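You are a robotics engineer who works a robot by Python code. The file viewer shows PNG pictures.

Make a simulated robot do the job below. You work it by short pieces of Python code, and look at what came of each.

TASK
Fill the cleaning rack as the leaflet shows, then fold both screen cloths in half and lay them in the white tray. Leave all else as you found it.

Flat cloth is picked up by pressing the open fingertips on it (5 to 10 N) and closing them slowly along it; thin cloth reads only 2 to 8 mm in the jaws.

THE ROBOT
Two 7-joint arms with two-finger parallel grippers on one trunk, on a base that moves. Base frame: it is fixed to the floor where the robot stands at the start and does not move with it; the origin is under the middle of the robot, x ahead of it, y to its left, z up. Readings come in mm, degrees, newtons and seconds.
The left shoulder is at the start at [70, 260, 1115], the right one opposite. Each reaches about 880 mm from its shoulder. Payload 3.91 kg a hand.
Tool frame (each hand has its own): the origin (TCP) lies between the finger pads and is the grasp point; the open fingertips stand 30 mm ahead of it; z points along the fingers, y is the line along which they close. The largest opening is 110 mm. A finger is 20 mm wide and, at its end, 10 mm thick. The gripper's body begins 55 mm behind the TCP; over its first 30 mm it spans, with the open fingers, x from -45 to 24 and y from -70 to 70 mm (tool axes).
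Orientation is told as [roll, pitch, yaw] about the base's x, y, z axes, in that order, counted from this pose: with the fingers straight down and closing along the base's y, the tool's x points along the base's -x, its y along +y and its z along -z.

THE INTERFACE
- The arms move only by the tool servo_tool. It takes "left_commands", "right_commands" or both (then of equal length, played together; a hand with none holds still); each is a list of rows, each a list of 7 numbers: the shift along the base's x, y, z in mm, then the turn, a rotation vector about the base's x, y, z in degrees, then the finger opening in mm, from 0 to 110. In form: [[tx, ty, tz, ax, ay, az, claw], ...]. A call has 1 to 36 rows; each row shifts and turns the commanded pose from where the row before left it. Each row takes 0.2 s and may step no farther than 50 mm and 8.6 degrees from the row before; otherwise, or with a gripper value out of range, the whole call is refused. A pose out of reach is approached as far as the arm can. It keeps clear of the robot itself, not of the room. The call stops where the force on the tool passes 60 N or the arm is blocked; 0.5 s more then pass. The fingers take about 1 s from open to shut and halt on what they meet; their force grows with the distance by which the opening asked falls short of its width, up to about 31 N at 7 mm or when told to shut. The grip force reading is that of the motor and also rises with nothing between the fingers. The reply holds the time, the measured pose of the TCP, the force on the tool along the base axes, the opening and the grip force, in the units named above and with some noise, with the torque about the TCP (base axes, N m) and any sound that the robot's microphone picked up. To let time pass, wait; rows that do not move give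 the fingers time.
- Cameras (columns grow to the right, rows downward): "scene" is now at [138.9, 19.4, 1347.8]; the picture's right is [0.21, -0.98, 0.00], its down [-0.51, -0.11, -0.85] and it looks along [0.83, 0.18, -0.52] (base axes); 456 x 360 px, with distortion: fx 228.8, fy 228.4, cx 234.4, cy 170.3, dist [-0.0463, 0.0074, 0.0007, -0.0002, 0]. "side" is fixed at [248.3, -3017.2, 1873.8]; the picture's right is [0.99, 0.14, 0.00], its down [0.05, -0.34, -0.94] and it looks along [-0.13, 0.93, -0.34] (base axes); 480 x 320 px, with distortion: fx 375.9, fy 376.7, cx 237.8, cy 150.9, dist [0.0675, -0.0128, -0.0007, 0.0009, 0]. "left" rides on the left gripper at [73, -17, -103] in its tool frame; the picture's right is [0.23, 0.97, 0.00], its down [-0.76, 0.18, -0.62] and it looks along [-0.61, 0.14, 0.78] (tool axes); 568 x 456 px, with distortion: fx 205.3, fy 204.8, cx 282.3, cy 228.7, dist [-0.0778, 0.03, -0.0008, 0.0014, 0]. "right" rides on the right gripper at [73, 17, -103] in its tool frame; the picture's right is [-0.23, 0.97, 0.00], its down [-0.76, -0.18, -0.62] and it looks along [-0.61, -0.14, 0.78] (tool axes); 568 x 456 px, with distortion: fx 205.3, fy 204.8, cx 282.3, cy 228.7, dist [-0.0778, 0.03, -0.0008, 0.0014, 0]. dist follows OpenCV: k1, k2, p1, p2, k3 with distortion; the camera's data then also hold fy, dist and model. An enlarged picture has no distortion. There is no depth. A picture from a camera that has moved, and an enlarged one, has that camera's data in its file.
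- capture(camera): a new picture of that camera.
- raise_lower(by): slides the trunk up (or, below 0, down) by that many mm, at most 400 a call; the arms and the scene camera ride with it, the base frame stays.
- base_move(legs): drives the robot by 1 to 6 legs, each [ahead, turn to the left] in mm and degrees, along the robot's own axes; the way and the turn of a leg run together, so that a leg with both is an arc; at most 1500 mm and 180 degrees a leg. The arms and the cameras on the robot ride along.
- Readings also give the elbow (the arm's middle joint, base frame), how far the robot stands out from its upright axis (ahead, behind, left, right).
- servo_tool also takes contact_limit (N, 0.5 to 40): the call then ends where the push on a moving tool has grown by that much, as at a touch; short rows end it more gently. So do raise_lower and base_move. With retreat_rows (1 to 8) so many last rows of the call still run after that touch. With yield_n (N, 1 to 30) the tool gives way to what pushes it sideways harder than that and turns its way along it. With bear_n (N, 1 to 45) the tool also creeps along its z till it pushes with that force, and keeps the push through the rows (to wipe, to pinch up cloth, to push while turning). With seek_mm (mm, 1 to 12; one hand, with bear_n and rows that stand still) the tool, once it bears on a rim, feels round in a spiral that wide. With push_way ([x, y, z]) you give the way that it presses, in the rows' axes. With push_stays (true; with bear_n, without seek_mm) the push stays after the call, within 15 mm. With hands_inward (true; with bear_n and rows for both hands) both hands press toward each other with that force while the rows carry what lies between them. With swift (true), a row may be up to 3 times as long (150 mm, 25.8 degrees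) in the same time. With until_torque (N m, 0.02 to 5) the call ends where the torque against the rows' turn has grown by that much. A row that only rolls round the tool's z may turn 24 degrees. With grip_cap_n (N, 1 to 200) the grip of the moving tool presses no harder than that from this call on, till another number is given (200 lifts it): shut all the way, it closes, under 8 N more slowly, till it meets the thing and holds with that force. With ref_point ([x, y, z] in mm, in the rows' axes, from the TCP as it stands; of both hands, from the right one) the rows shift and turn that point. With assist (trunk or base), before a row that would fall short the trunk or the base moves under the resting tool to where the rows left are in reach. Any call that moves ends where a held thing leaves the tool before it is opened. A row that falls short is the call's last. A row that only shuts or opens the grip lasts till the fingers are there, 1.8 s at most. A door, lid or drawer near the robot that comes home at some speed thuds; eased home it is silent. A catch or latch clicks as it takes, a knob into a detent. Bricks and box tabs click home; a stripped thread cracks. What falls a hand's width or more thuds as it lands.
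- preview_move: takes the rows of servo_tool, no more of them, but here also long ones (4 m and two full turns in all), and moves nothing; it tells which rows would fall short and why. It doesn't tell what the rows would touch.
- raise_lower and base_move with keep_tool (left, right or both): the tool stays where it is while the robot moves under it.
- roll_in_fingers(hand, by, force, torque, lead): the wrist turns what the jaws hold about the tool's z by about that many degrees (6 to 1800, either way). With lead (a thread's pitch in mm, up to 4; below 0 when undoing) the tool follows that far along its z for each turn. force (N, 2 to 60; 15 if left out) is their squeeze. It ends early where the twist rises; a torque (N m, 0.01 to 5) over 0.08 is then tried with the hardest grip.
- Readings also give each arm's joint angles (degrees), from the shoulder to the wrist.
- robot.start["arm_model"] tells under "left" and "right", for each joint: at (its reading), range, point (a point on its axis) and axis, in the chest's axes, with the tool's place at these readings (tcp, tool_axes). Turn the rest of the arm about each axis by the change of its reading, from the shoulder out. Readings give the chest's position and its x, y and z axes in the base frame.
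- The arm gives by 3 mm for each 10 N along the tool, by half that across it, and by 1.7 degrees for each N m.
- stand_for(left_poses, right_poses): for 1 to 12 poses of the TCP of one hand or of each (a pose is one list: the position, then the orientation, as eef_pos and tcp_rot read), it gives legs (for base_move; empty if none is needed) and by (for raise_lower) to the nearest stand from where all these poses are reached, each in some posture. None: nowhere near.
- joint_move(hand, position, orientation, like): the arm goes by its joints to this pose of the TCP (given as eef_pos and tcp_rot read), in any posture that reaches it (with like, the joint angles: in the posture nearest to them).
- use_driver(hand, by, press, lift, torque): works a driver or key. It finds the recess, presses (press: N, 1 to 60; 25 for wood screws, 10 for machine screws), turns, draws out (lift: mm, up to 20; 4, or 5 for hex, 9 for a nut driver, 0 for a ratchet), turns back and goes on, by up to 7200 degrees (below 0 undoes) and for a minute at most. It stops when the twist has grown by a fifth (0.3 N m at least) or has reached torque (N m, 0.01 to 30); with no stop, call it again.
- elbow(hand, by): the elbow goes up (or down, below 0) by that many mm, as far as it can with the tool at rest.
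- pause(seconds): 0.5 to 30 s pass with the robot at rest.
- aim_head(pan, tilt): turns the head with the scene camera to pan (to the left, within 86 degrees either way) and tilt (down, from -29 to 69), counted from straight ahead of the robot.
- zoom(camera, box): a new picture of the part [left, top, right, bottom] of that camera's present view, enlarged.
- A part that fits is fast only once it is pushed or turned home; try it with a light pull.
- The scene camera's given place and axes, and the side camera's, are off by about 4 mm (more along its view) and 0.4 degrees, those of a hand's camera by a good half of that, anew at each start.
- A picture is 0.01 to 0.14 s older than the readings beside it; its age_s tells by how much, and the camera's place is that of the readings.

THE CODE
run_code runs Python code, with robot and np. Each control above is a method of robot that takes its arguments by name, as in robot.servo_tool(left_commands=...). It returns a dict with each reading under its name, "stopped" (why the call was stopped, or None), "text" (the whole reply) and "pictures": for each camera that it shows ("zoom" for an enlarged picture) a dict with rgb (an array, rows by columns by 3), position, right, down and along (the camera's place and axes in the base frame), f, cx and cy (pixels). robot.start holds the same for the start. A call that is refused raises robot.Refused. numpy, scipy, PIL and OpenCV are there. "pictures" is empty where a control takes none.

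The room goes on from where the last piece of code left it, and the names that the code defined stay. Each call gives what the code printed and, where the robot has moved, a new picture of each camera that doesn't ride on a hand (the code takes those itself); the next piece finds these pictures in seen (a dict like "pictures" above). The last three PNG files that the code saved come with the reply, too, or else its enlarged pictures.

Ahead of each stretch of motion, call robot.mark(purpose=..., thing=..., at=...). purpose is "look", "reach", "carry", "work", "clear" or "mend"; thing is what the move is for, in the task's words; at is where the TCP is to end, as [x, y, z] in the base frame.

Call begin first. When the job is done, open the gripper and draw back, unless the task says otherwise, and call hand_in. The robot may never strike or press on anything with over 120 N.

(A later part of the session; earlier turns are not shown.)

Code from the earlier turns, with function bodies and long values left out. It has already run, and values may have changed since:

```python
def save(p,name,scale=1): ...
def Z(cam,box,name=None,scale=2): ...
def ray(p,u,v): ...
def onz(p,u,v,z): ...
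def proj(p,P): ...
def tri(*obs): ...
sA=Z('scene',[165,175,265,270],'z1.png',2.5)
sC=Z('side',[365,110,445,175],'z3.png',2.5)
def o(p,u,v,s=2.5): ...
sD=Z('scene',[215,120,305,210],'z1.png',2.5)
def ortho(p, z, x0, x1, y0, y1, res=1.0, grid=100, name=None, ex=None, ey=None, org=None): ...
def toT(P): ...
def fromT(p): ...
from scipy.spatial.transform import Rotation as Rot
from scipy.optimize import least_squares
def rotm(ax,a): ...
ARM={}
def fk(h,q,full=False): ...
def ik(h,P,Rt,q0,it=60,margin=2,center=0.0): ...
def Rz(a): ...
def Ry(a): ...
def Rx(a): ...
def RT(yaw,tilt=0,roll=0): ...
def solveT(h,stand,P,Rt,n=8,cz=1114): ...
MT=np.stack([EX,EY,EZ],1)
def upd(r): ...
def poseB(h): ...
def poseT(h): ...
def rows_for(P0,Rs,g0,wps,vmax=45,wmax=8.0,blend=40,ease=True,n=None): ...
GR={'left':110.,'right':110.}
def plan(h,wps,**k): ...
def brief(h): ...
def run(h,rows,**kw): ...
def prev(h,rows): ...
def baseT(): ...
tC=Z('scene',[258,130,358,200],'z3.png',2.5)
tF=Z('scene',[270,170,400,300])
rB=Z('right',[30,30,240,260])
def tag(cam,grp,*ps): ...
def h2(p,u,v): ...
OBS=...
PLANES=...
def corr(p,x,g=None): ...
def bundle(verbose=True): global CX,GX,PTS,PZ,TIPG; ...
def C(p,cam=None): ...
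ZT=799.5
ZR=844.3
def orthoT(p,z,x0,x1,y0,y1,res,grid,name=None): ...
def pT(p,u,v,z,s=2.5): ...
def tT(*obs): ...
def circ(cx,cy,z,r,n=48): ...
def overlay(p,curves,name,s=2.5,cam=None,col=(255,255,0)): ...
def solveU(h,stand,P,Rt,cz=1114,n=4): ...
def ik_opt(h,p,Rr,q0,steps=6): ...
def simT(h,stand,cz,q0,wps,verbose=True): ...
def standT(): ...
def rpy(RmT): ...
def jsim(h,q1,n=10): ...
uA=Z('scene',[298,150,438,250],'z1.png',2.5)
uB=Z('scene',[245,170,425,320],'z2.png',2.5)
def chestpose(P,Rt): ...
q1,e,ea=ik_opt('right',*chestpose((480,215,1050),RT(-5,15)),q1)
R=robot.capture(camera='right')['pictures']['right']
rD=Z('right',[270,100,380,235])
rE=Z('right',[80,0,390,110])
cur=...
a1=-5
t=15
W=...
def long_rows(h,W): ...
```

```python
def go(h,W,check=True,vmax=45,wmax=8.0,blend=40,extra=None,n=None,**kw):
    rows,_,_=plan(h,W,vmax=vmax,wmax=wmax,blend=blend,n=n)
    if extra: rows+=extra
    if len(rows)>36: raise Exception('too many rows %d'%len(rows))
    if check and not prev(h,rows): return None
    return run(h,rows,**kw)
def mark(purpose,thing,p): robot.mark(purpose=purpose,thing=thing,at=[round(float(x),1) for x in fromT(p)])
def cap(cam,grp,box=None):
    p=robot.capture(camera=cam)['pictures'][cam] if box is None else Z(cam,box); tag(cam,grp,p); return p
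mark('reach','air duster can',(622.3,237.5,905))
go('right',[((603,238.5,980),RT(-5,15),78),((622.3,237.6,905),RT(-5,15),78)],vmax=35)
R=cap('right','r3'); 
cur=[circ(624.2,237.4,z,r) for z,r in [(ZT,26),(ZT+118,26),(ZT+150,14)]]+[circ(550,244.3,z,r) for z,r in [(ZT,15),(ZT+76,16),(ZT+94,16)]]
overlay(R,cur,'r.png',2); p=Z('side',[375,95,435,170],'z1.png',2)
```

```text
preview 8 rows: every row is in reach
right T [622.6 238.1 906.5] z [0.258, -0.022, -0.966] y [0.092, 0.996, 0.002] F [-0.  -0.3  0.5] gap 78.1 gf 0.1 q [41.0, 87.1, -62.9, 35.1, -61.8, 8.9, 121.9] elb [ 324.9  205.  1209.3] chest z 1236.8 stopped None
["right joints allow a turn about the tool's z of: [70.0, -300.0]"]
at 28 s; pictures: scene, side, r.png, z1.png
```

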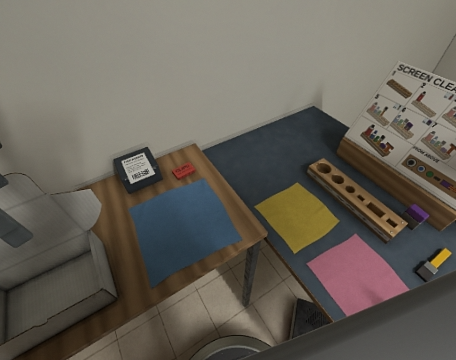

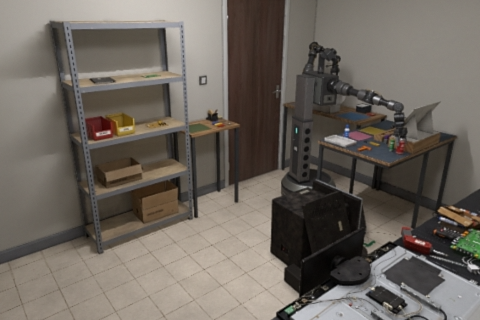

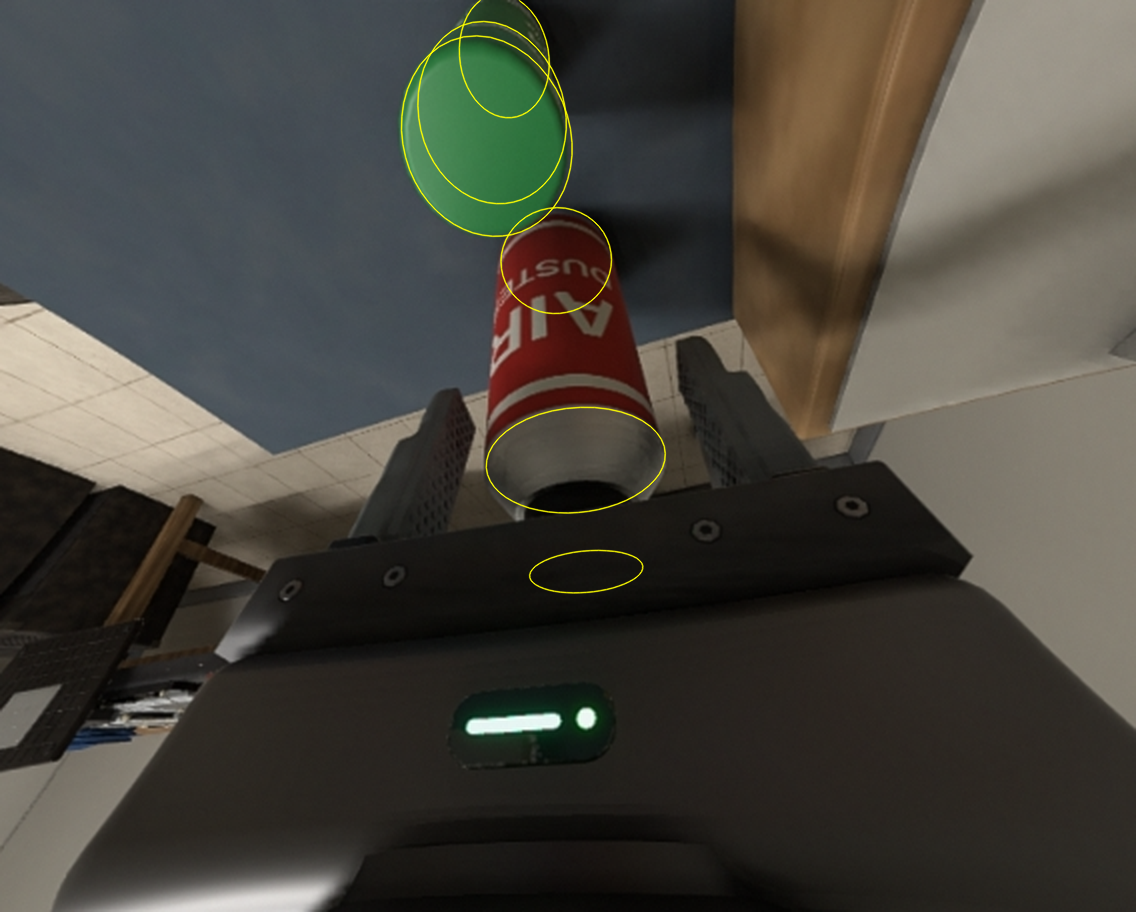

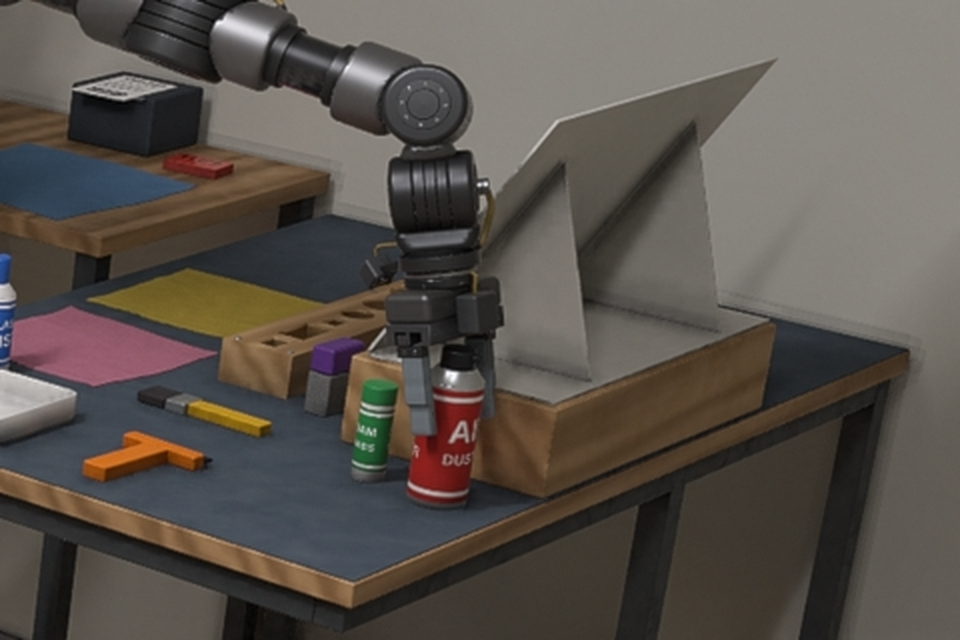

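```python
def grip(h,g,n=1,**kw): return run(h,[[0,0,0,0,0,0,g]]*n,**kw)
grip('right',42)
P,Rm=poseT('right')
def inhand(h,Pobj,Robj=np.eye(3),center_y=True):
    P,Rm=poseT(h); p=Rm.T@(np.array(Pobj,float)-P)
    return p,Rm.T@Robj
hp,hR=inhand('right',(624.2,237.4,ZT)); print(hp,hR[:,2]); hp[1]=0
def toolfor(Pobj,Robj,hp,hR):
    Rm=Robj@hR.T; return np.array(Pobj,float)-Rm@hp,Rm
HOLE=dict(air=(329.6,698.3),mist=(329.5,633.4),swab=(329.5,580.0),brush=(329.5,536.7),felt=(329.5,482.0),blade=(329.5,424.7))
Pp,Rp=toolfor((*HOLE['air'],ZR+12),Rz(180),hp,hR); print(Pp)
W=[((620,233,935),RT(-5,15)),((600,205,985),RT(-5,15)),((540,195,1008),RT(10,15)),((400,300,1005),RT(70,15)),((335,540,990),RT(135,15)),(Pp+[0,-15,15],Rz(-4)@Rp),(Pp,Rp)]
rows,Pn,Rn=plan('right',W); print(len(rows)); prev('right',rows[:36])
```

```text
right T [623.  238.4 906. ] z [0.258, -0.022, -0.966] y [0.092, 0.996, 0.002] F [ 0.3 -0.9  0.8] gap 51.2 gf 28.7 q [41.1, 87.1, -62.9, 34.9, -61.9, 8.9, 121.7] elb [ 324.9  205.  1209.3] chest z 1236.8 stopped None
["right joints allow a turn about the tool's z of: [70.0, -300.0]"]
[ 26.3  -1.  103.2] [-0.3  0.  -1. ]
[330.9 698.4 962.8]
26
preview 26 rows: every row is in reach
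at 29 s; pictures: scene, side
```

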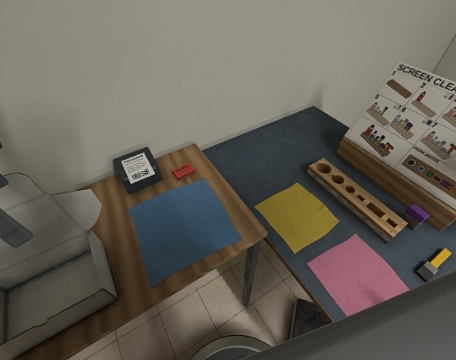

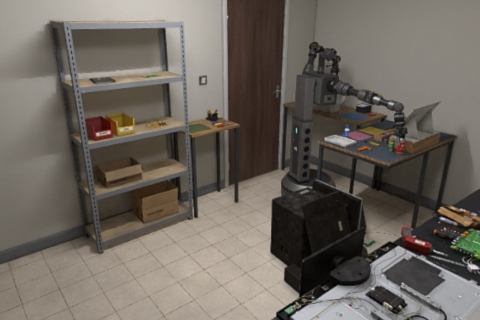

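```python
W[1]=((602,198,990),RT(-5,15)); W[2]=((540,188,1012),RT(10,15))
mark('carry','air duster can',Pp-[0,0,52])
go('right',W,vmax=38,wmax=7)
def objpose(h,hp,hR):
    P,Rm=poseT(h); return P+Rm@hp,Rm@hR
Po,Ro=objpose('right',hp,hR); print(Po,np.round(Ro[:,2],3).tolist())
def ocirc(Po,Ro,z,r,n=48): return np.array([fromT(Po+Ro@[r*np.cos(a),r*np.sin(a),z]) for a in np.linspace(0,2*np.pi,n)])
def boxaround(cam,P,half):
    p=robot.capture(camera=cam)['pictures'][cam]; u,v=proj(p,fromT(P))[0]; H,Wd=p['rgb'].shape[:2]
    hw=half*p['f']/np.linalg.norm(fromT(P)-p['position']); hh=hw*H/Wd
    return [int(max(0,u-hw)),int(max(0,v-hh)),int(min(Wd,u+hw)),int(min(H,v+hh))]
vA=cap('right','r4',boxaround('right',(*HOLE['air'],ZR+10),70)); vB=cap('scene','s3',boxaround('scene',(*HOLE['air'],ZR+20),90))
save(vA,'z1.png',2); save(vB,'z2.png',2.5); R=cap('right','r4'); save(R,'r.png',2)
```

```text
preview 30 rows: every row is in reach
right T [330.8 699.9 962.2] z [-0.253, 0.022, -0.967] y [-0.085, -0.996, 0.0] F [ 0.1 -0.3 -1.7] gap 51.2 gf 28.8 q [100.2, 42.5, -127.5, 49.8, -71.2, 39.9, -2.0] elb [ 261.2  488.3 1274.3] chest z 1237.2 stopped None
["right joints allow a turn about the tool's z of: [180.0, -180.0]"]
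[330.1 700.  855.7] [-0.005, -0.001, 1.0]
at 36 s; pictures: scene, side, z1.png, z2.png, r.png
```

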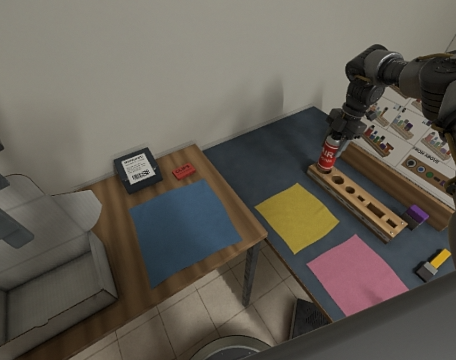

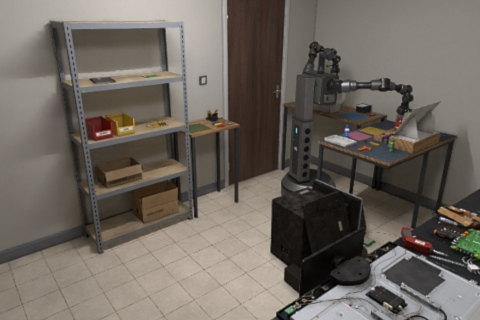

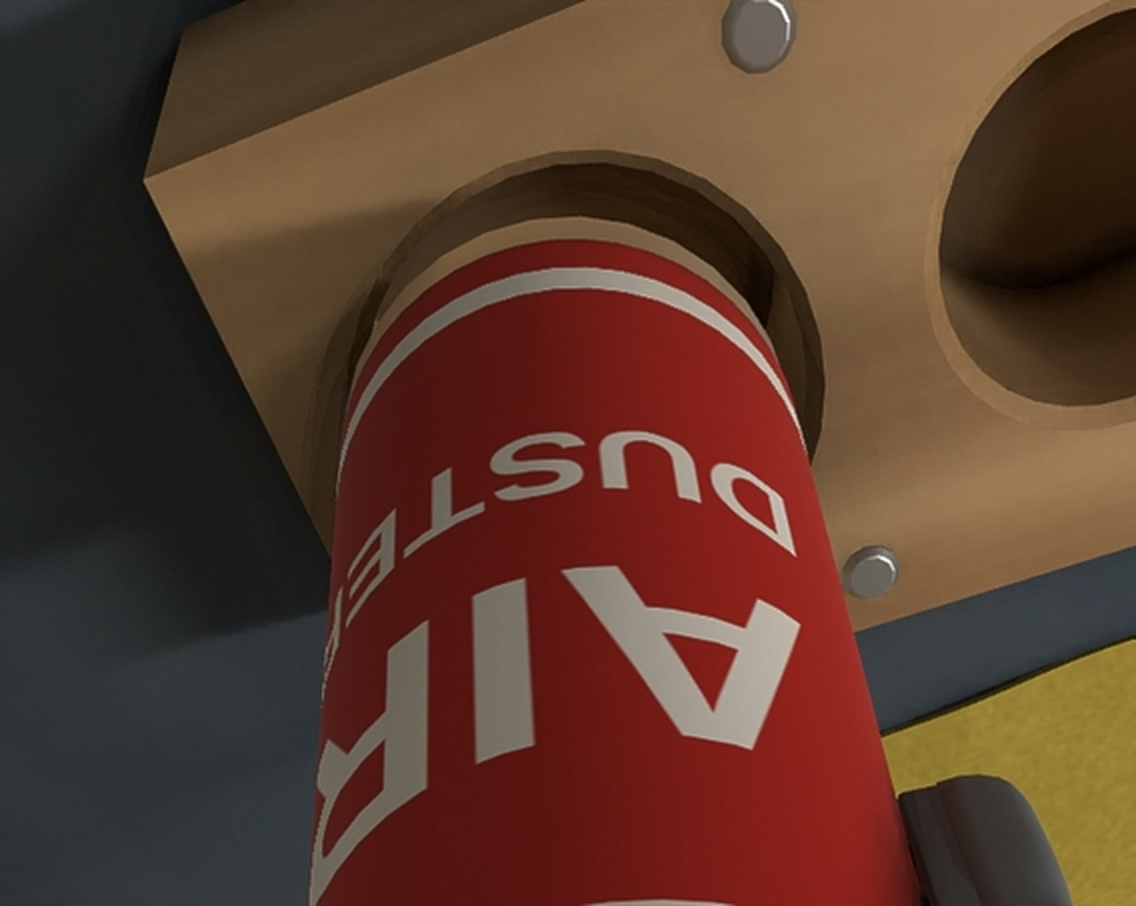

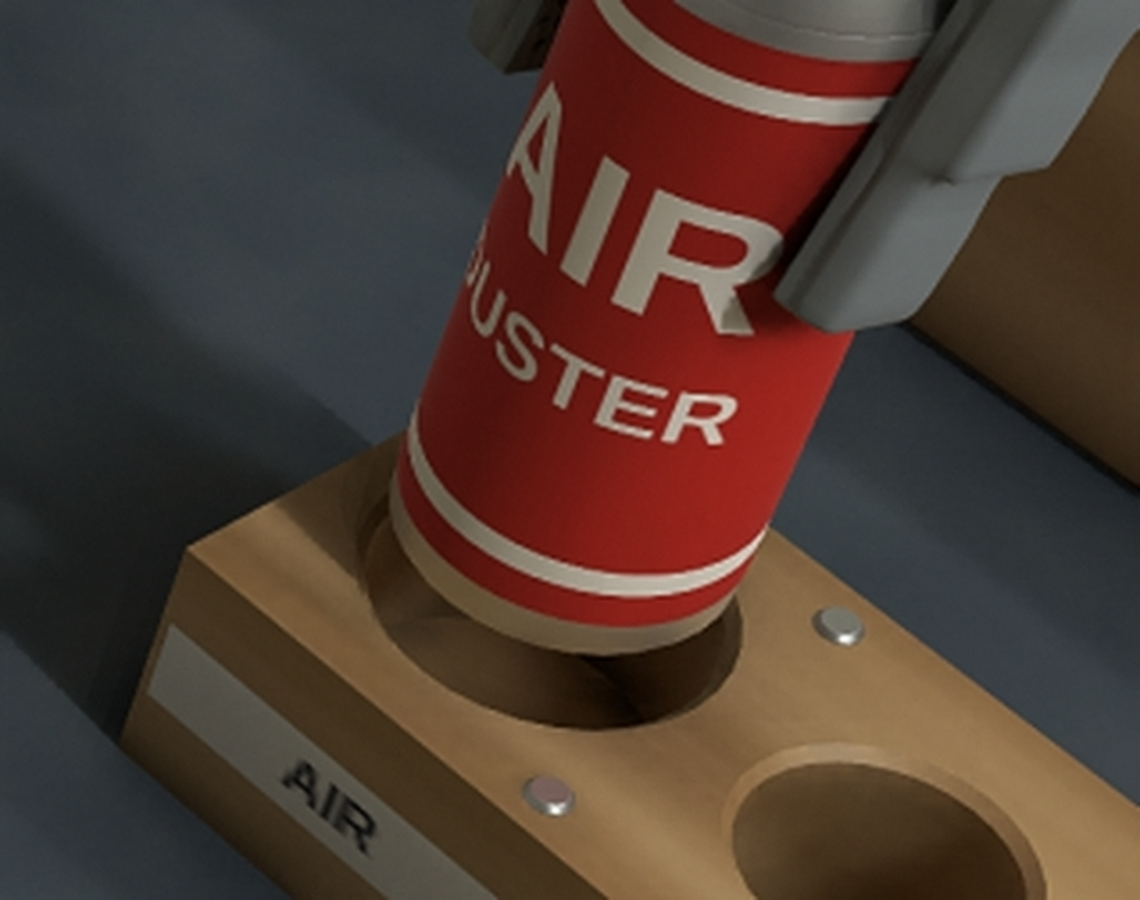

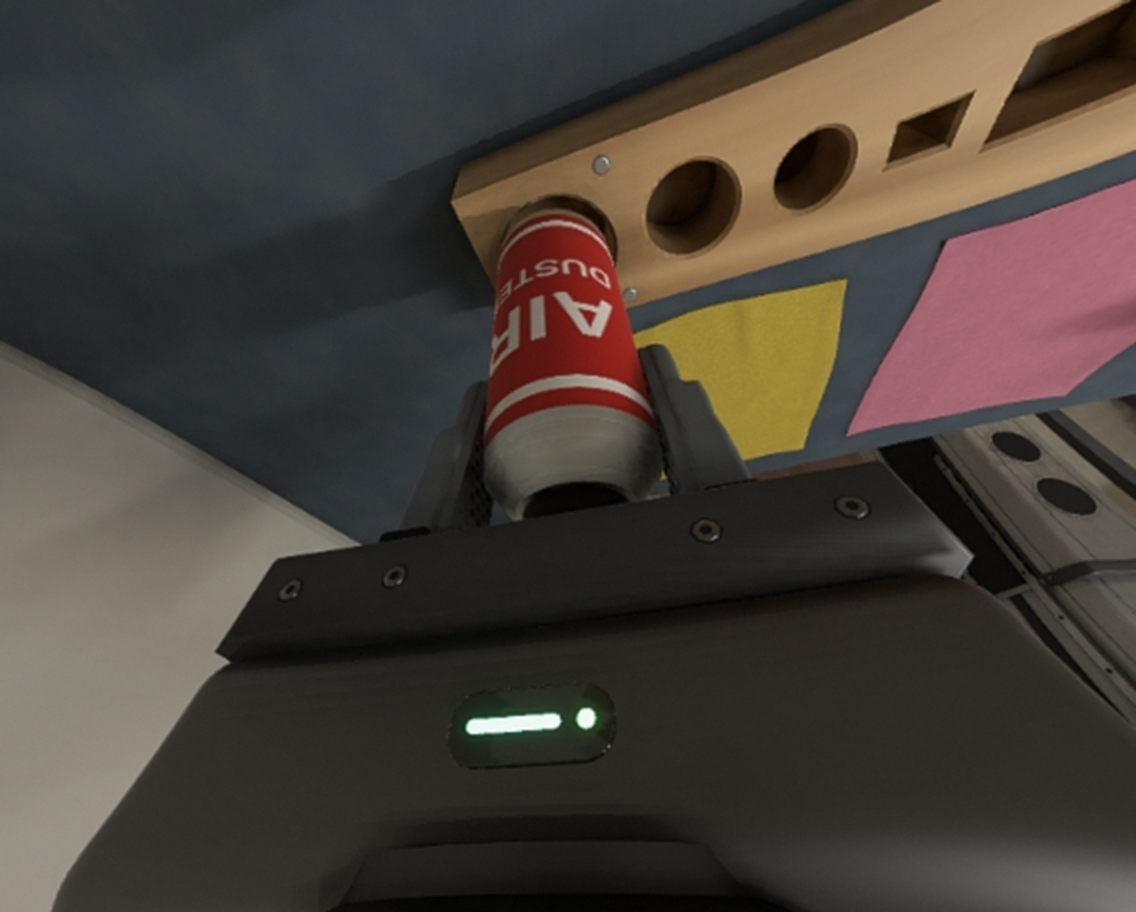

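```python
OBS['s4']+=[h2(vA,760,31),o(vB,840,625)]; OBS['s3']+=[h2(vA,872,573),o(vB,549,794)]; OBS['rTBL'].append(h2(vA,144,180)); OBS['rTFL'].append(o(vB,188,547)); OBS['rBFL'].append(o(vB,122,737))
OBS['yelFR'].append(h2(R,846,280)); OBS['pinkFL'].append(h2(R,945,240))
bundle()
for n in ('rTFR','rTBR','rTFL','rTBL','s1','s2','s3','s4'): print(n,toT(PTS[n]))
def rayT(p,u,v,s):
    o_,d=ray(C(p),(u+0.5)/s-0.5,(v+0.5)/s-0.5); return toT(o_),MT.T@d
def fitcirc(p,pts,z,s):
    Q=np.array([pT(p,u,v,z,s)[:2] for u,v in pts]); f=lambda x:np.linalg.norm(Q-x[:2],axis=1)-x[2]
    so=least_squares(f,[*Q.mean(0),20]); return so.x,np.abs(so.fun).max()
def fitcyl(x0,r,ring,sil,prior_tilt=0.02):
    ring=[rayT(p,u,v,s) for p,s,pts in ring for u,v in pts]; sil=[rayT(p,u,v,s) for p,s,pts in sil for u,v in pts]
    def f(x):
        c_=x[:3]; a=np.array([x[3],x[4],1]); a/=np.linalg.norm(a); e=[]
        for o_,d in ring: Q=o_+d*((c_-o_)@a)/(d@a); e.append(np.linalg.norm(Q-c_)-x[5])
        for o_,d in sil: n=np.cross(d,a); e.append(abs((c_-o_)@n)/np.linalg.norm(n)-x[5])
        return np.r_[np.array(e)/0.3,x[3]/prior_tilt,x[4]/prior_tilt,(x[5]-r)/0.5,(x[2]-x0[2])/5]
    so=least_squares(f,[*x0,0,0,r]); return so.x[:3],np.round(so.x[3:5],3).tolist(),round(so.x[5],1),round(np.abs(so.fun[:-4]).max()*0.3,1)
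print('hole vA',fitcirc(vA,[(318,380),(345,305),(400,238),(470,182),(590,150),(700,177),(775,240),(815,315),(825,390),(812,460),(305,470)],ZR,2))
print('hole vB',fitcirc(vB,[(357,540),(372,600),(430,672),(520,718),(600,730),(680,714),(730,670),(743,620),(365,505)],ZR,2.5))
print('mist vA',fitcirc(vA,[(924,260),(938,345),(990,408),(1060,428),(1130,420),(945,175),(1000,80),(1090,15)],ZR,2))
print(fitcyl(Po+[0,0,6],26,[(vA,2,[(400,312),(450,273),(500,250),(570,239),(650,252),(700,277),(750,325),(775,365)]),(vB,2.5,[(405,515),(440,565),(500,603),(560,622),(620,626),(680,617),(720,597)])],
   [(vA,2,[(338,490),(322,700),(311,880),(808,460),(860,640),(900,790)]),(vB,2.5,[(415,405),(480,230),(560,10),(770,525),(850,340)])]))
```

```text
cost 40.48547184935439 369 tip [ 9.3 29.5  0.9] {'cloth': np.float64(800.7386533424216), 'table': np.float64(799.4091664375445), 'rtop': np.float64(844.0966042171021), 'scr': np.float64(844.5612610761984)}
scene [1.83, -2.13, 0.33, 0.2, -0.06, -0.09]
side [0.47, -1.04, -1.14, -0.03, -0.19, 0.1]
right [-2.46, 1.32, 0.9, 0.03, 0.08, 0.14]
left [-0.12, 0.02, 1.42, 0.39, -0.2, 0.06]
d [0.01, -0.01, 0.01, -0.0, 0.0, 0.0]
l1 [0.01, -0.02, -0.03, 0.02, 0.02, -0.01]
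r1 [0.3, -0.48, -0.2, -0.06, -0.04, 0.01]
r2 [-0.13, 0.4, 0.06, 0.06, 0.01, -0.01]
r4 [-0.05, -0.1, 0.04, -0.02, 0.02, 0.01]
s0 [-0.18, -0.08, 0.08, -0.01, -0.02, -0.04]
s1 [0.05, -0.37, -0.16, -0.04, 0.07, 0.01]
s2 [-0.1, 0.13, 0.04, 0.06, 0.01, -0.03]
s3 [-0.01, 0.13, 0.0, 0.05, 0.0, 0.05]
[('bluetop', 'r1', [-0.1, 2.1])]
rTFR [289.7 395.  844.1]
rTBR [369.2 394.9 844.1]
rTFL [289.8 735.4 844.1]
rTBL [369.5 735.5 844.1]
s1 [299.3 406.8 844.6]
s2 [359.2 406.7 844.6]
s3 [297.3 669.2 844.6]
s4 [361.3 669.2 844.5]
hole vA (array([327.1, 701.2,  31.5]), np.float64(1.779753997520345))
hole vB (array([329.9, 698.8,  29. ]), np.float64(1.0488104824366147))
mist vA (array([329.2, 634.4,  22.5]), np.float64(0.25124969901856886))
(array([330.6, 701.1, 861.2]), [-0.009, -0.006], np.float64(26.5), np.float64(0.5))
at 36 s; pictures: none, as the robot has not moved
```

```python
HOLE=dict(air=(329.5,698.9),mist=(329.4,634.1),swab=(329.4,580.5),brush=(329.4,537.0),felt=(329.4,482.3),blade=(329.4,425.0))
P,Rm=poseT('right'); hp=Rm.T@(np.array([330.5,700.9,855.7])-P)
def rel(h,dT,n=1,g=None):
    d=MT@np.array(dT,float)/n; return [[float(d[0]),float(d[1]),float(d[2]),0,0,0,GR[h] if g is None else g]]*n
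run('right',rel('right',(-1.0,-2.0,-8),2),contact_limit=8)
print(objpose('right',hp,hR)[0])
```

```text
right T [328.8 696.5 954.2] z [-0.253, 0.021, -0.967] y [-0.09, -0.996, 0.002] F [ 0.3 -0.1 -2. ] gap 51.2 gf 28.3 q [99.4, 43.2, -126.5, 50.9, -70.5, 38.7, -1.3] elb [ 263.   482.5 1267.7] chest z 1237.1 stopped None
["right joints allow a turn about the tool's z of: [180.0, -180.0]"]
[328.5 697.3 847.7]
at 36 s; pictures: scene, side
```

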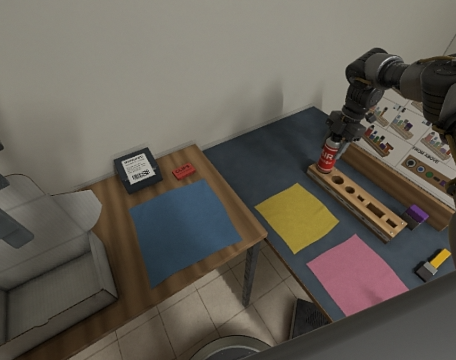

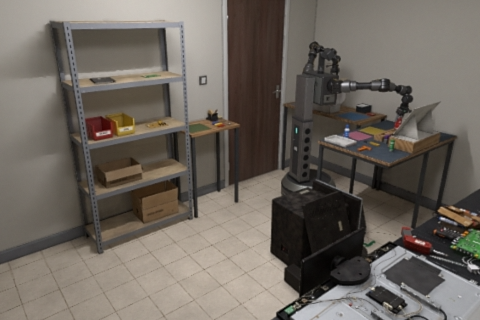

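```python
run('right',rel('right',(0.7,1.1,-4),1)+rel('right',(0,0,-44),9),contact_limit=8)
print(objpose('right',hp,hR)[0])
```

```text
right T [329.6 698.3 918.4] z [-0.258, 0.021, -0.966] y [-0.087, -0.996, 0.002] F [0.6 1.  0.6] gap 51.2 gf 28.4 q [94.5, 42.1, -125.9, 47.7, -67.1, 39.0, -1.5] elb [ 257.6  493.1 1245.9] chest z 1237.3 stopped stopped in row 10 (right hand): the force on the tool changed by as much as was asked; the commanded pose now lies on the row's line, as far along as the tool got
["right joints allow a turn about the tool's z of: [190.0, -180.0]", "stopped in row 10 (right hand): the force on the tool changed by as much as was asked; the commanded pose now lies on the row's line, as far along as the tool got"]
[328.8 699.1 811.9]
at 39 s; pictures: scene, side
```

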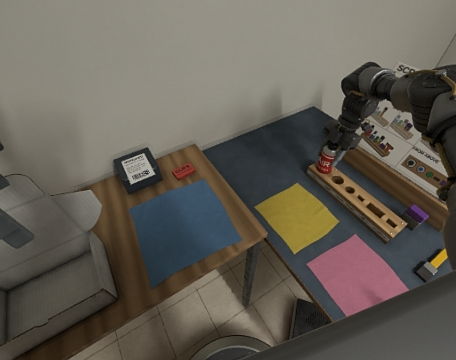

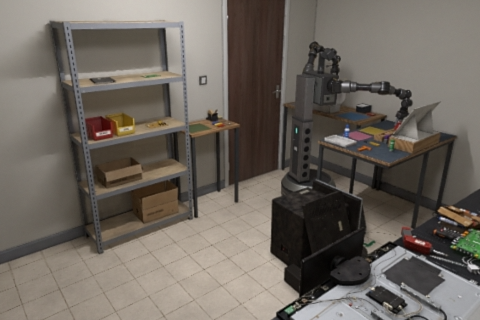

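```python
def onX(p,u,v,X,s=2):
    o_,d=rayT(p,u,v,s); return o_+d*(X-o_[0])/d[0]
print(onX(R,1010,110,315.8),onX(R,1070,74,315.8),onX(R,1110,58,315.8))
vC=cap('right','r5',[320,0,568,150]); save(vC,'z1.png',2)
cur=[circ(*HOLE['mist'],z,20.5) for z in (ZR-2,811,804)]+[circ(*HOLE['swab'],z,16) for z in (ZR-2,811,804)]
overlay(vC,cur,'z2.png',2);
```

```text
[315.8 489.6 823.8] [315.8 465.8 814.9] [315.8 456.  816.4]
at 39 s; pictures: z1.png, z2.png
```

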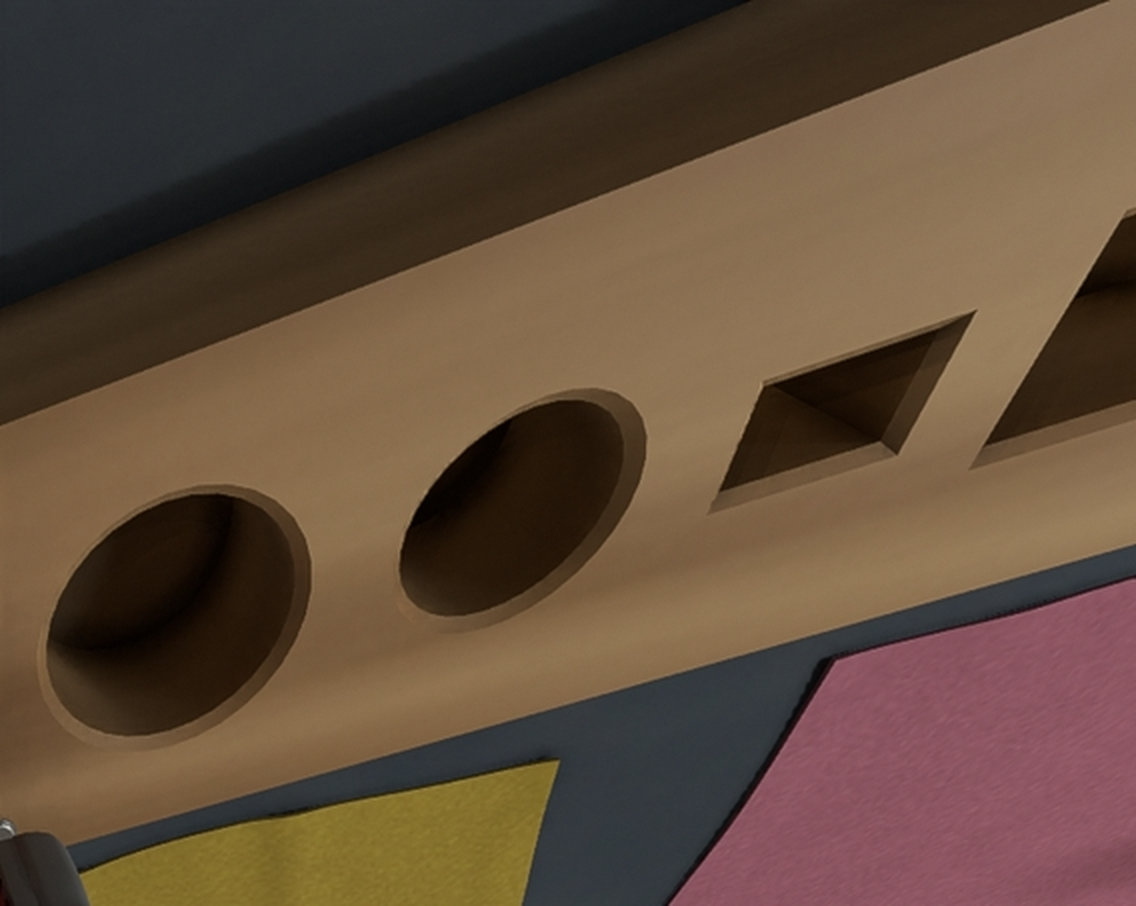

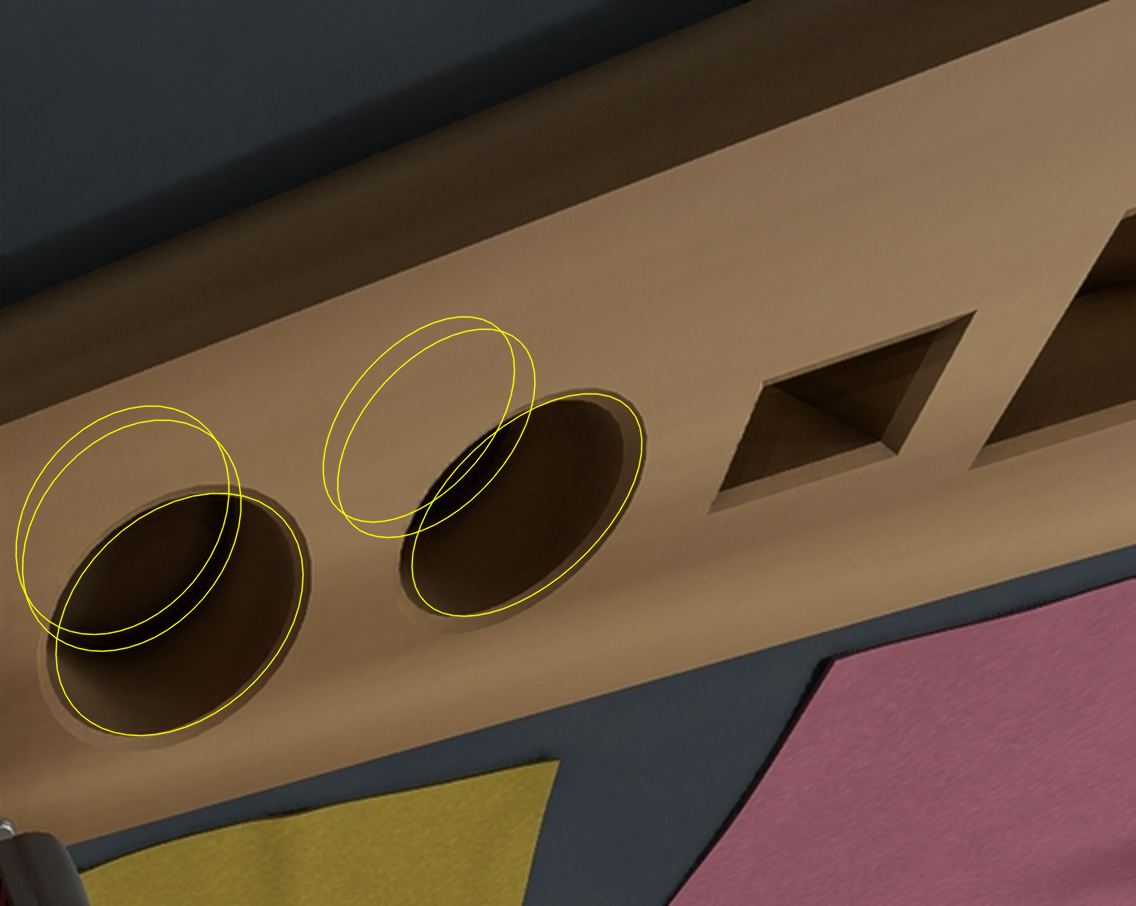

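```python
def solveV(h,stand,P,Rt,cz):
    Xr,Yr,psi=stand; Rb=Rz(psi); p=Rb.T@(np.array(P,float)-[Xr,Yr,cz]); Rr=Rb.T@Rt
    best=None; save_r=ARM[h]['rng'].copy(); ARM[h]['rng'][6]=[-720,720]
    for q0 in ([100,30,-120,70,-50,0,100],[90,40,-100,110,-50,0,-60]):
        q,e,ea=ik(h,p,Rr,q0,it=60,margin=2)
        if e<3:
            q,e,ea=ik_opt(h,p,Rr,q,steps=15)
        if e<1.5 and ea<1 and q[2]<-40:
            mg=min(np.min(np.minimum(q-save_r[:,0],save_r[:,1]-q)[:6]),q[3]-10); q[6]=(q[6]+180)%360-180
            if best is None or mg>best[0]: best=(mg,q)
    ARM[h]['rng'][:]=save_r
    return best
poses=dict(blue_g0=((126,224,878),RT(30,20)),blue_g1=((126,224,878),RT(70,25)),blue_g2=((126,224,878),RT(110,25)),blue_g3=((126,224,878),RT(-20,25)),
 blue_p=((329,634,890),RT(70,25)),blue_up=((329,620,970),RT(70,25)),
 green_g=((550,244,872),RT(20,35)),green_p=((329,580,884),RT(75,35)),
 brush_g=((315,280,826),RT(0,45,180)),brush_p=((312,537,925),RT(0,45)),brush_up=((312,537,975),RT(0,45)),
 felt_g=((415,398,860),RT(90,25)),felt_p=((329,482,872),RT(90,25)),
 blade_g=((395,125,826),RT(-90,45)),blade_p=((312,425,905),RT(0,45,180)))
cands=[(27,1237),(35,1237),(42,1237),(35,1180)]
print(cands)
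for k,(P,Rt) in poses.items():
    out=[]
    for psi,cz in cands:
        b=solveV('right',(-319,276,psi),P,Rt,cz); out.append('    --    ' if b is None else '%3d/%5d '%(b[0],b[1][6]))
    print('%9s'%k,*out)
```

```text
[(27, 1237), (35, 1237), (42, 1237), (35, 1180)]
  blue_g0   2/ -166      --         --         --    
  blue_g1   5/  112      --         --         --    
  blue_g2  14/   67    9/   66    5/   64    3/   76 
  blue_g3   6/  -90      --         --         --    
   blue_p   6/  114   26/  103   36/  109   28/  108 
  blue_up  14/  103   31/  110   33/  114   29/  111 
  green_g  38/  117   37/  120   36/  122   37/  122 
  green_p  30/   71   37/   99   37/  102   38/  103 
  brush_g  16/   22   10/   34    6/   45    7/   44 
  brush_p  10/ -163   11/ -152   10/ -142   11/ -149 
 brush_up  10/ -161   11/ -149   10/ -141   11/ -149 
   felt_g  30/   68   31/   71   32/   72   31/   73 
   felt_p  33/   81   33/   85   33/   86   34/   88 
  blade_g     --       1/ -117    1/ -110      --    
  blade_p  12/   30   10/   40    7/   49   10/   42
at 39 s; pictures: none, as the robot has not moved
```

```python
mark('clear','air duster can',(68,530,1000))
grip('right',80)
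P,Rm=poseT('right')
go('right',[(P+[-8,0,50],None,80),(P+[-70,-10,92],None,80),((68,530,1005),RT(146,25),70)])
vB=cap('scene','s4',boxaround('scene',(*HOLE['air'],ZR+50),130)); save(vB,'z1.png',2)
```

```text
right T [330.4 698.2 917.9] z [-0.258, 0.023, -0.966] y [-0.087, -0.996, 0.0] F [ 0.2 -0.2  0. ] gap 80.3 gf 0.0 q [94.5, 42.3, -125.8, 47.9, -67.1, 38.9, -1.5] elb [ 256.9  491.4 1242.6] chest z 1237.4 stopped None
["right joints allow a turn about the tool's z of: [190.0, -180.0]"]
preview 10 rows: every row is in reach
right T [  67.7  528.5 1004.3] z [-0.353, 0.235, -0.906] y [-0.559, -0.829, 0.003] F [ 0.6 -0.   0.3] gap 70.4 gf 0.0 q [103.8, 73.8, -105.5, 143.7, -60.5, 1.5, 88.2] elb [ 331.2  299.9 1266.3] chest z 1240.4 stopped None
["right joints allow a turn about the tool's z of: [80.0, -260.0]"]
at 43 s; pictures: scene, side, z1.png
```

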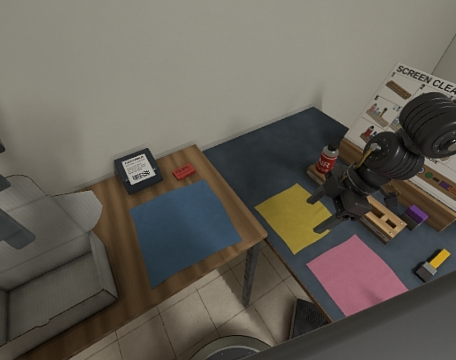

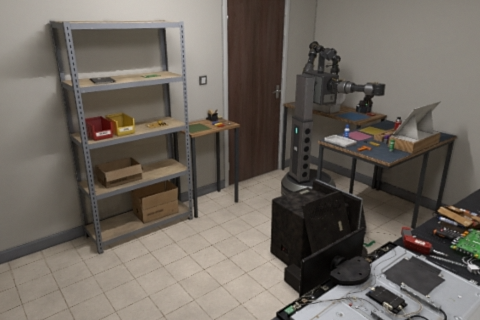

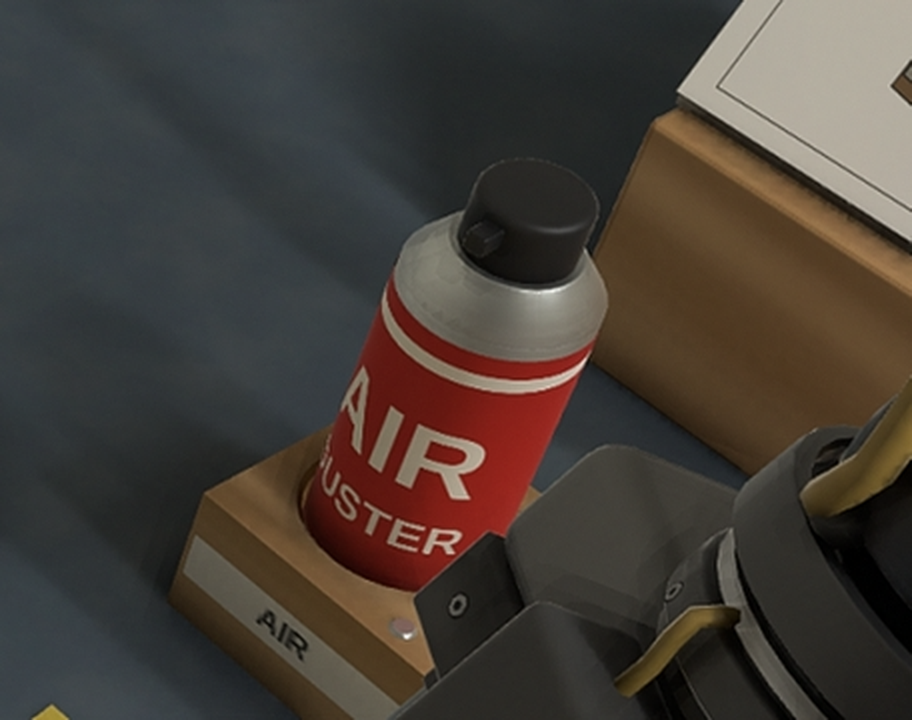

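```python
mark('reach','glass mist bottle',(126.5,224.5,878))
r=upd(robot.base_move(legs=[[0,-44.5]])); print(r['stopped'],baseT()); brief('right')
R=cap('right','r6'); wA=cap('right','r6',boxaround('right',(126.5,224.5,870),100))
cur=[circ(126.5,224.5,z,r) for z,r in [(ZT,20),(ZT+88,20),(ZT+127,11.5)]]
overlay(wA,cur,'z1.png',2); save(R,'r.png',2)
W=[((128,215,950),RT(100,25),66),((127,221,878),RT(100,25)),((130,225,905),RT(100,25)),((230,400,950),RT(90,25)),((329,630,934),RT(80,25)),((329,630,890),RT(80,25))]
prev('right',long_rows('right',W))
```

```text
None (np.float64(-321.58289211550647), np.float64(278.3308166528214), np.float64(29.6))
right T [ 133.5  183.8 1005. ] z [-0.083, 0.416, -0.906] y [-0.982, -0.189, 0.003] F [-1.1 -0.1  0.3] gap 70.4 gf 0.0 q [106.4, 73.5, -108.0, 143.9, -59.9, 1.8, 88.6] elb [ 159.8 -162.3 1266.7] chest z 1238.3 stopped None
preview 6 rows: every row is in reach
at 46 s; pictures: scene, side, z1.png, r.png
```

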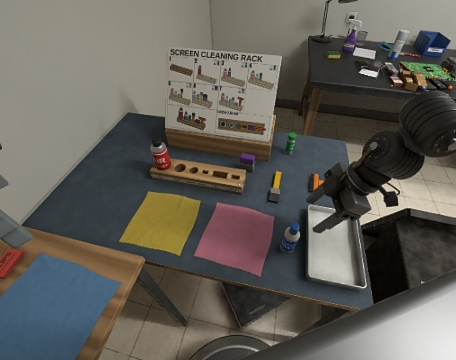

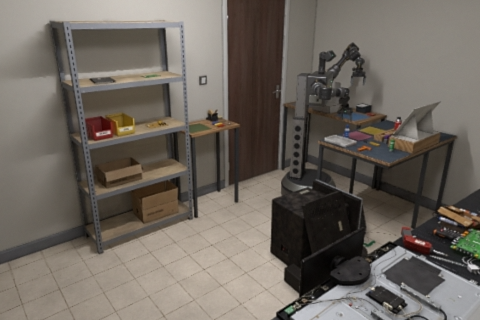

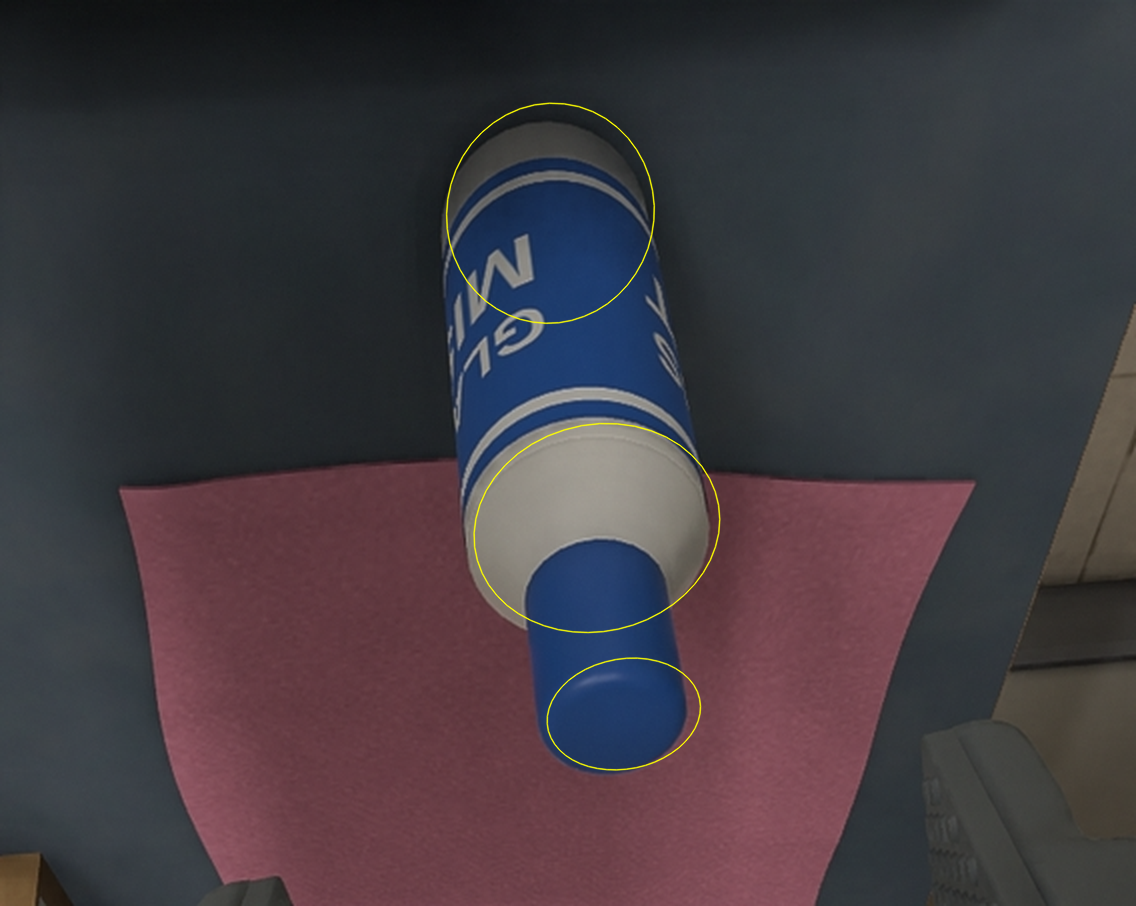

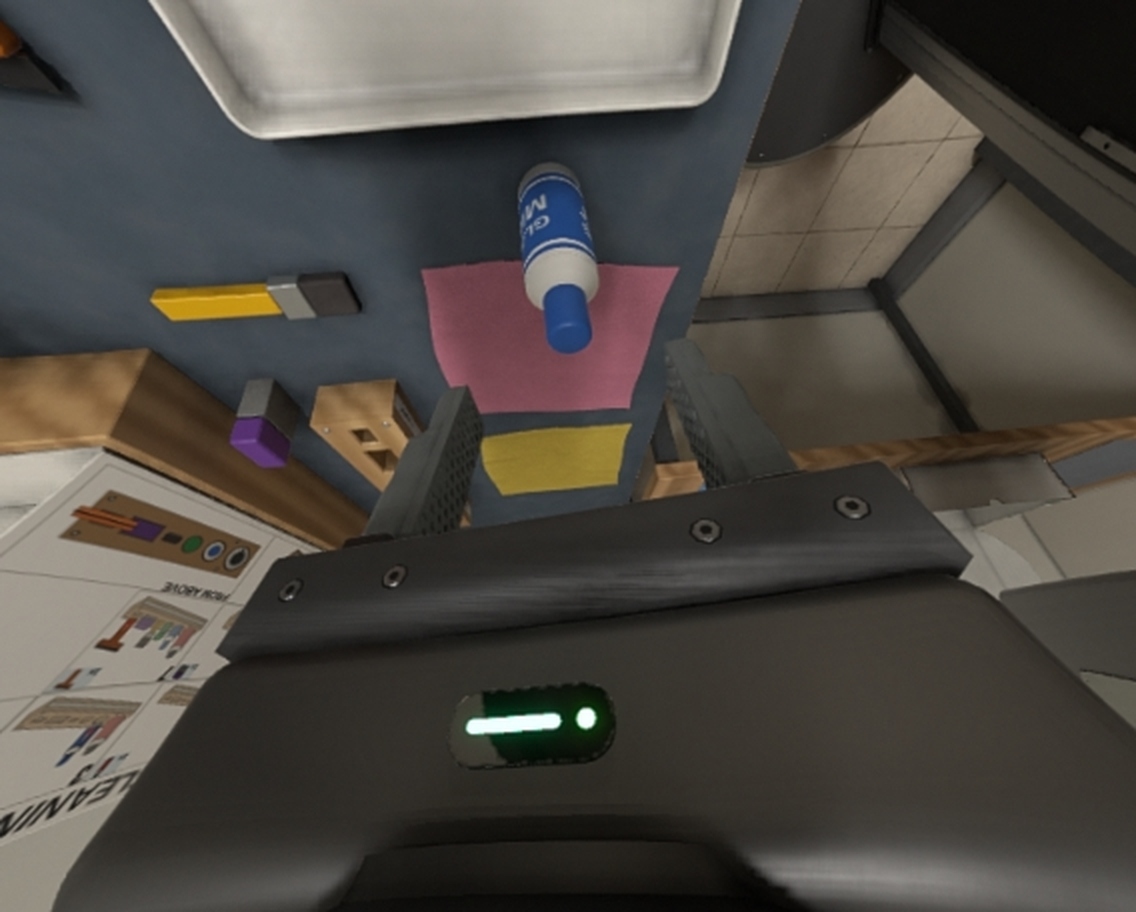

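```python
OBS['pinkFR'].append(h2(wA,119,489)); OBS['pinkNR'].append(h2(wA,975,481))
for n,q in dict(pinkNL=(629,407),yelNR=(631,424),rTBR=(310,425),rBFR=(395,380),standB=(149,349)).items(): OBS[n].append(h2(R,*q))
del OBS['bluetop']
bundle()
print(fitcyl((126.5,224.5,850),20,[],[(wA,2,[(443,260),(456,440),(463,510),(652,230),(680,360),(703,470)]),(tF,2.5,[(192,355),(222,250),(300,380),(337,285)]),(sA,2.5,[(252,115),(270,250),(360,90),(375,225)]),(rB,2,[(770,404),(715,443),(838,470),(790,518)])],prior_tilt=0.001))
lf=cap('scene','s5',[160,42,285,142]); save(lf,'z1.png',2.5)
```

```text
cost 40.12424677286306 381 tip [ 9.3 29.3  0.8] {'cloth': np.float64(800.855136320376), 'table': np.float64(799.5041014472448), 'rtop': np.float64(844.2337039187561), 'scr': np.float64(844.7364947050011)}
scene [1.92, -2.34, 1.25, 0.2, -0.05, -0.09]
side [0.63, -1.0, -0.54, -0.03, -0.19, 0.08]
right [-2.28, 1.01, 0.83, -0.02, 0.1, 0.2]
left [-0.19, -0.05, 1.71, 0.35, -0.18, 0.08]
d [0.01, -0.0, 0.01, -0.0, 0.0, 0.0]
l1 [0.01, -0.03, -0.04, 0.02, 0.02, -0.02]
r1 [0.4, -0.76, -0.33, -0.09, -0.05, -0.0]
r2 [-0.13, 0.36, 0.08, 0.06, 0.02, 0.0]
r4 [0.09, -0.03, 0.02, -0.01, 0.0, 0.01]
r6 [-0.34, 0.04, 0.05, 0.02, 0.04, 0.01]
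s0 [-0.08, -0.08, 0.09, -0.01, -0.02, -0.03]
s1 [0.06, -0.24, -0.17, -0.04, 0.05, 0.02]
s2 [-0.11, 0.09, 0.05, 0.04, 0.01, -0.04]
s3 [-0.02, 0.09, 0.01, 0.03, 0.01, 0.04]
[('rBFL', 's0', [0.6, 1.4]), ('tip', 'r1', [0.3, 1.6])]
(array([126.8, 224.6, 850. ]), [0.001, 0.0], np.float64(20.1), np.float64(1.1))
at 46 s; pictures: z1.png
```

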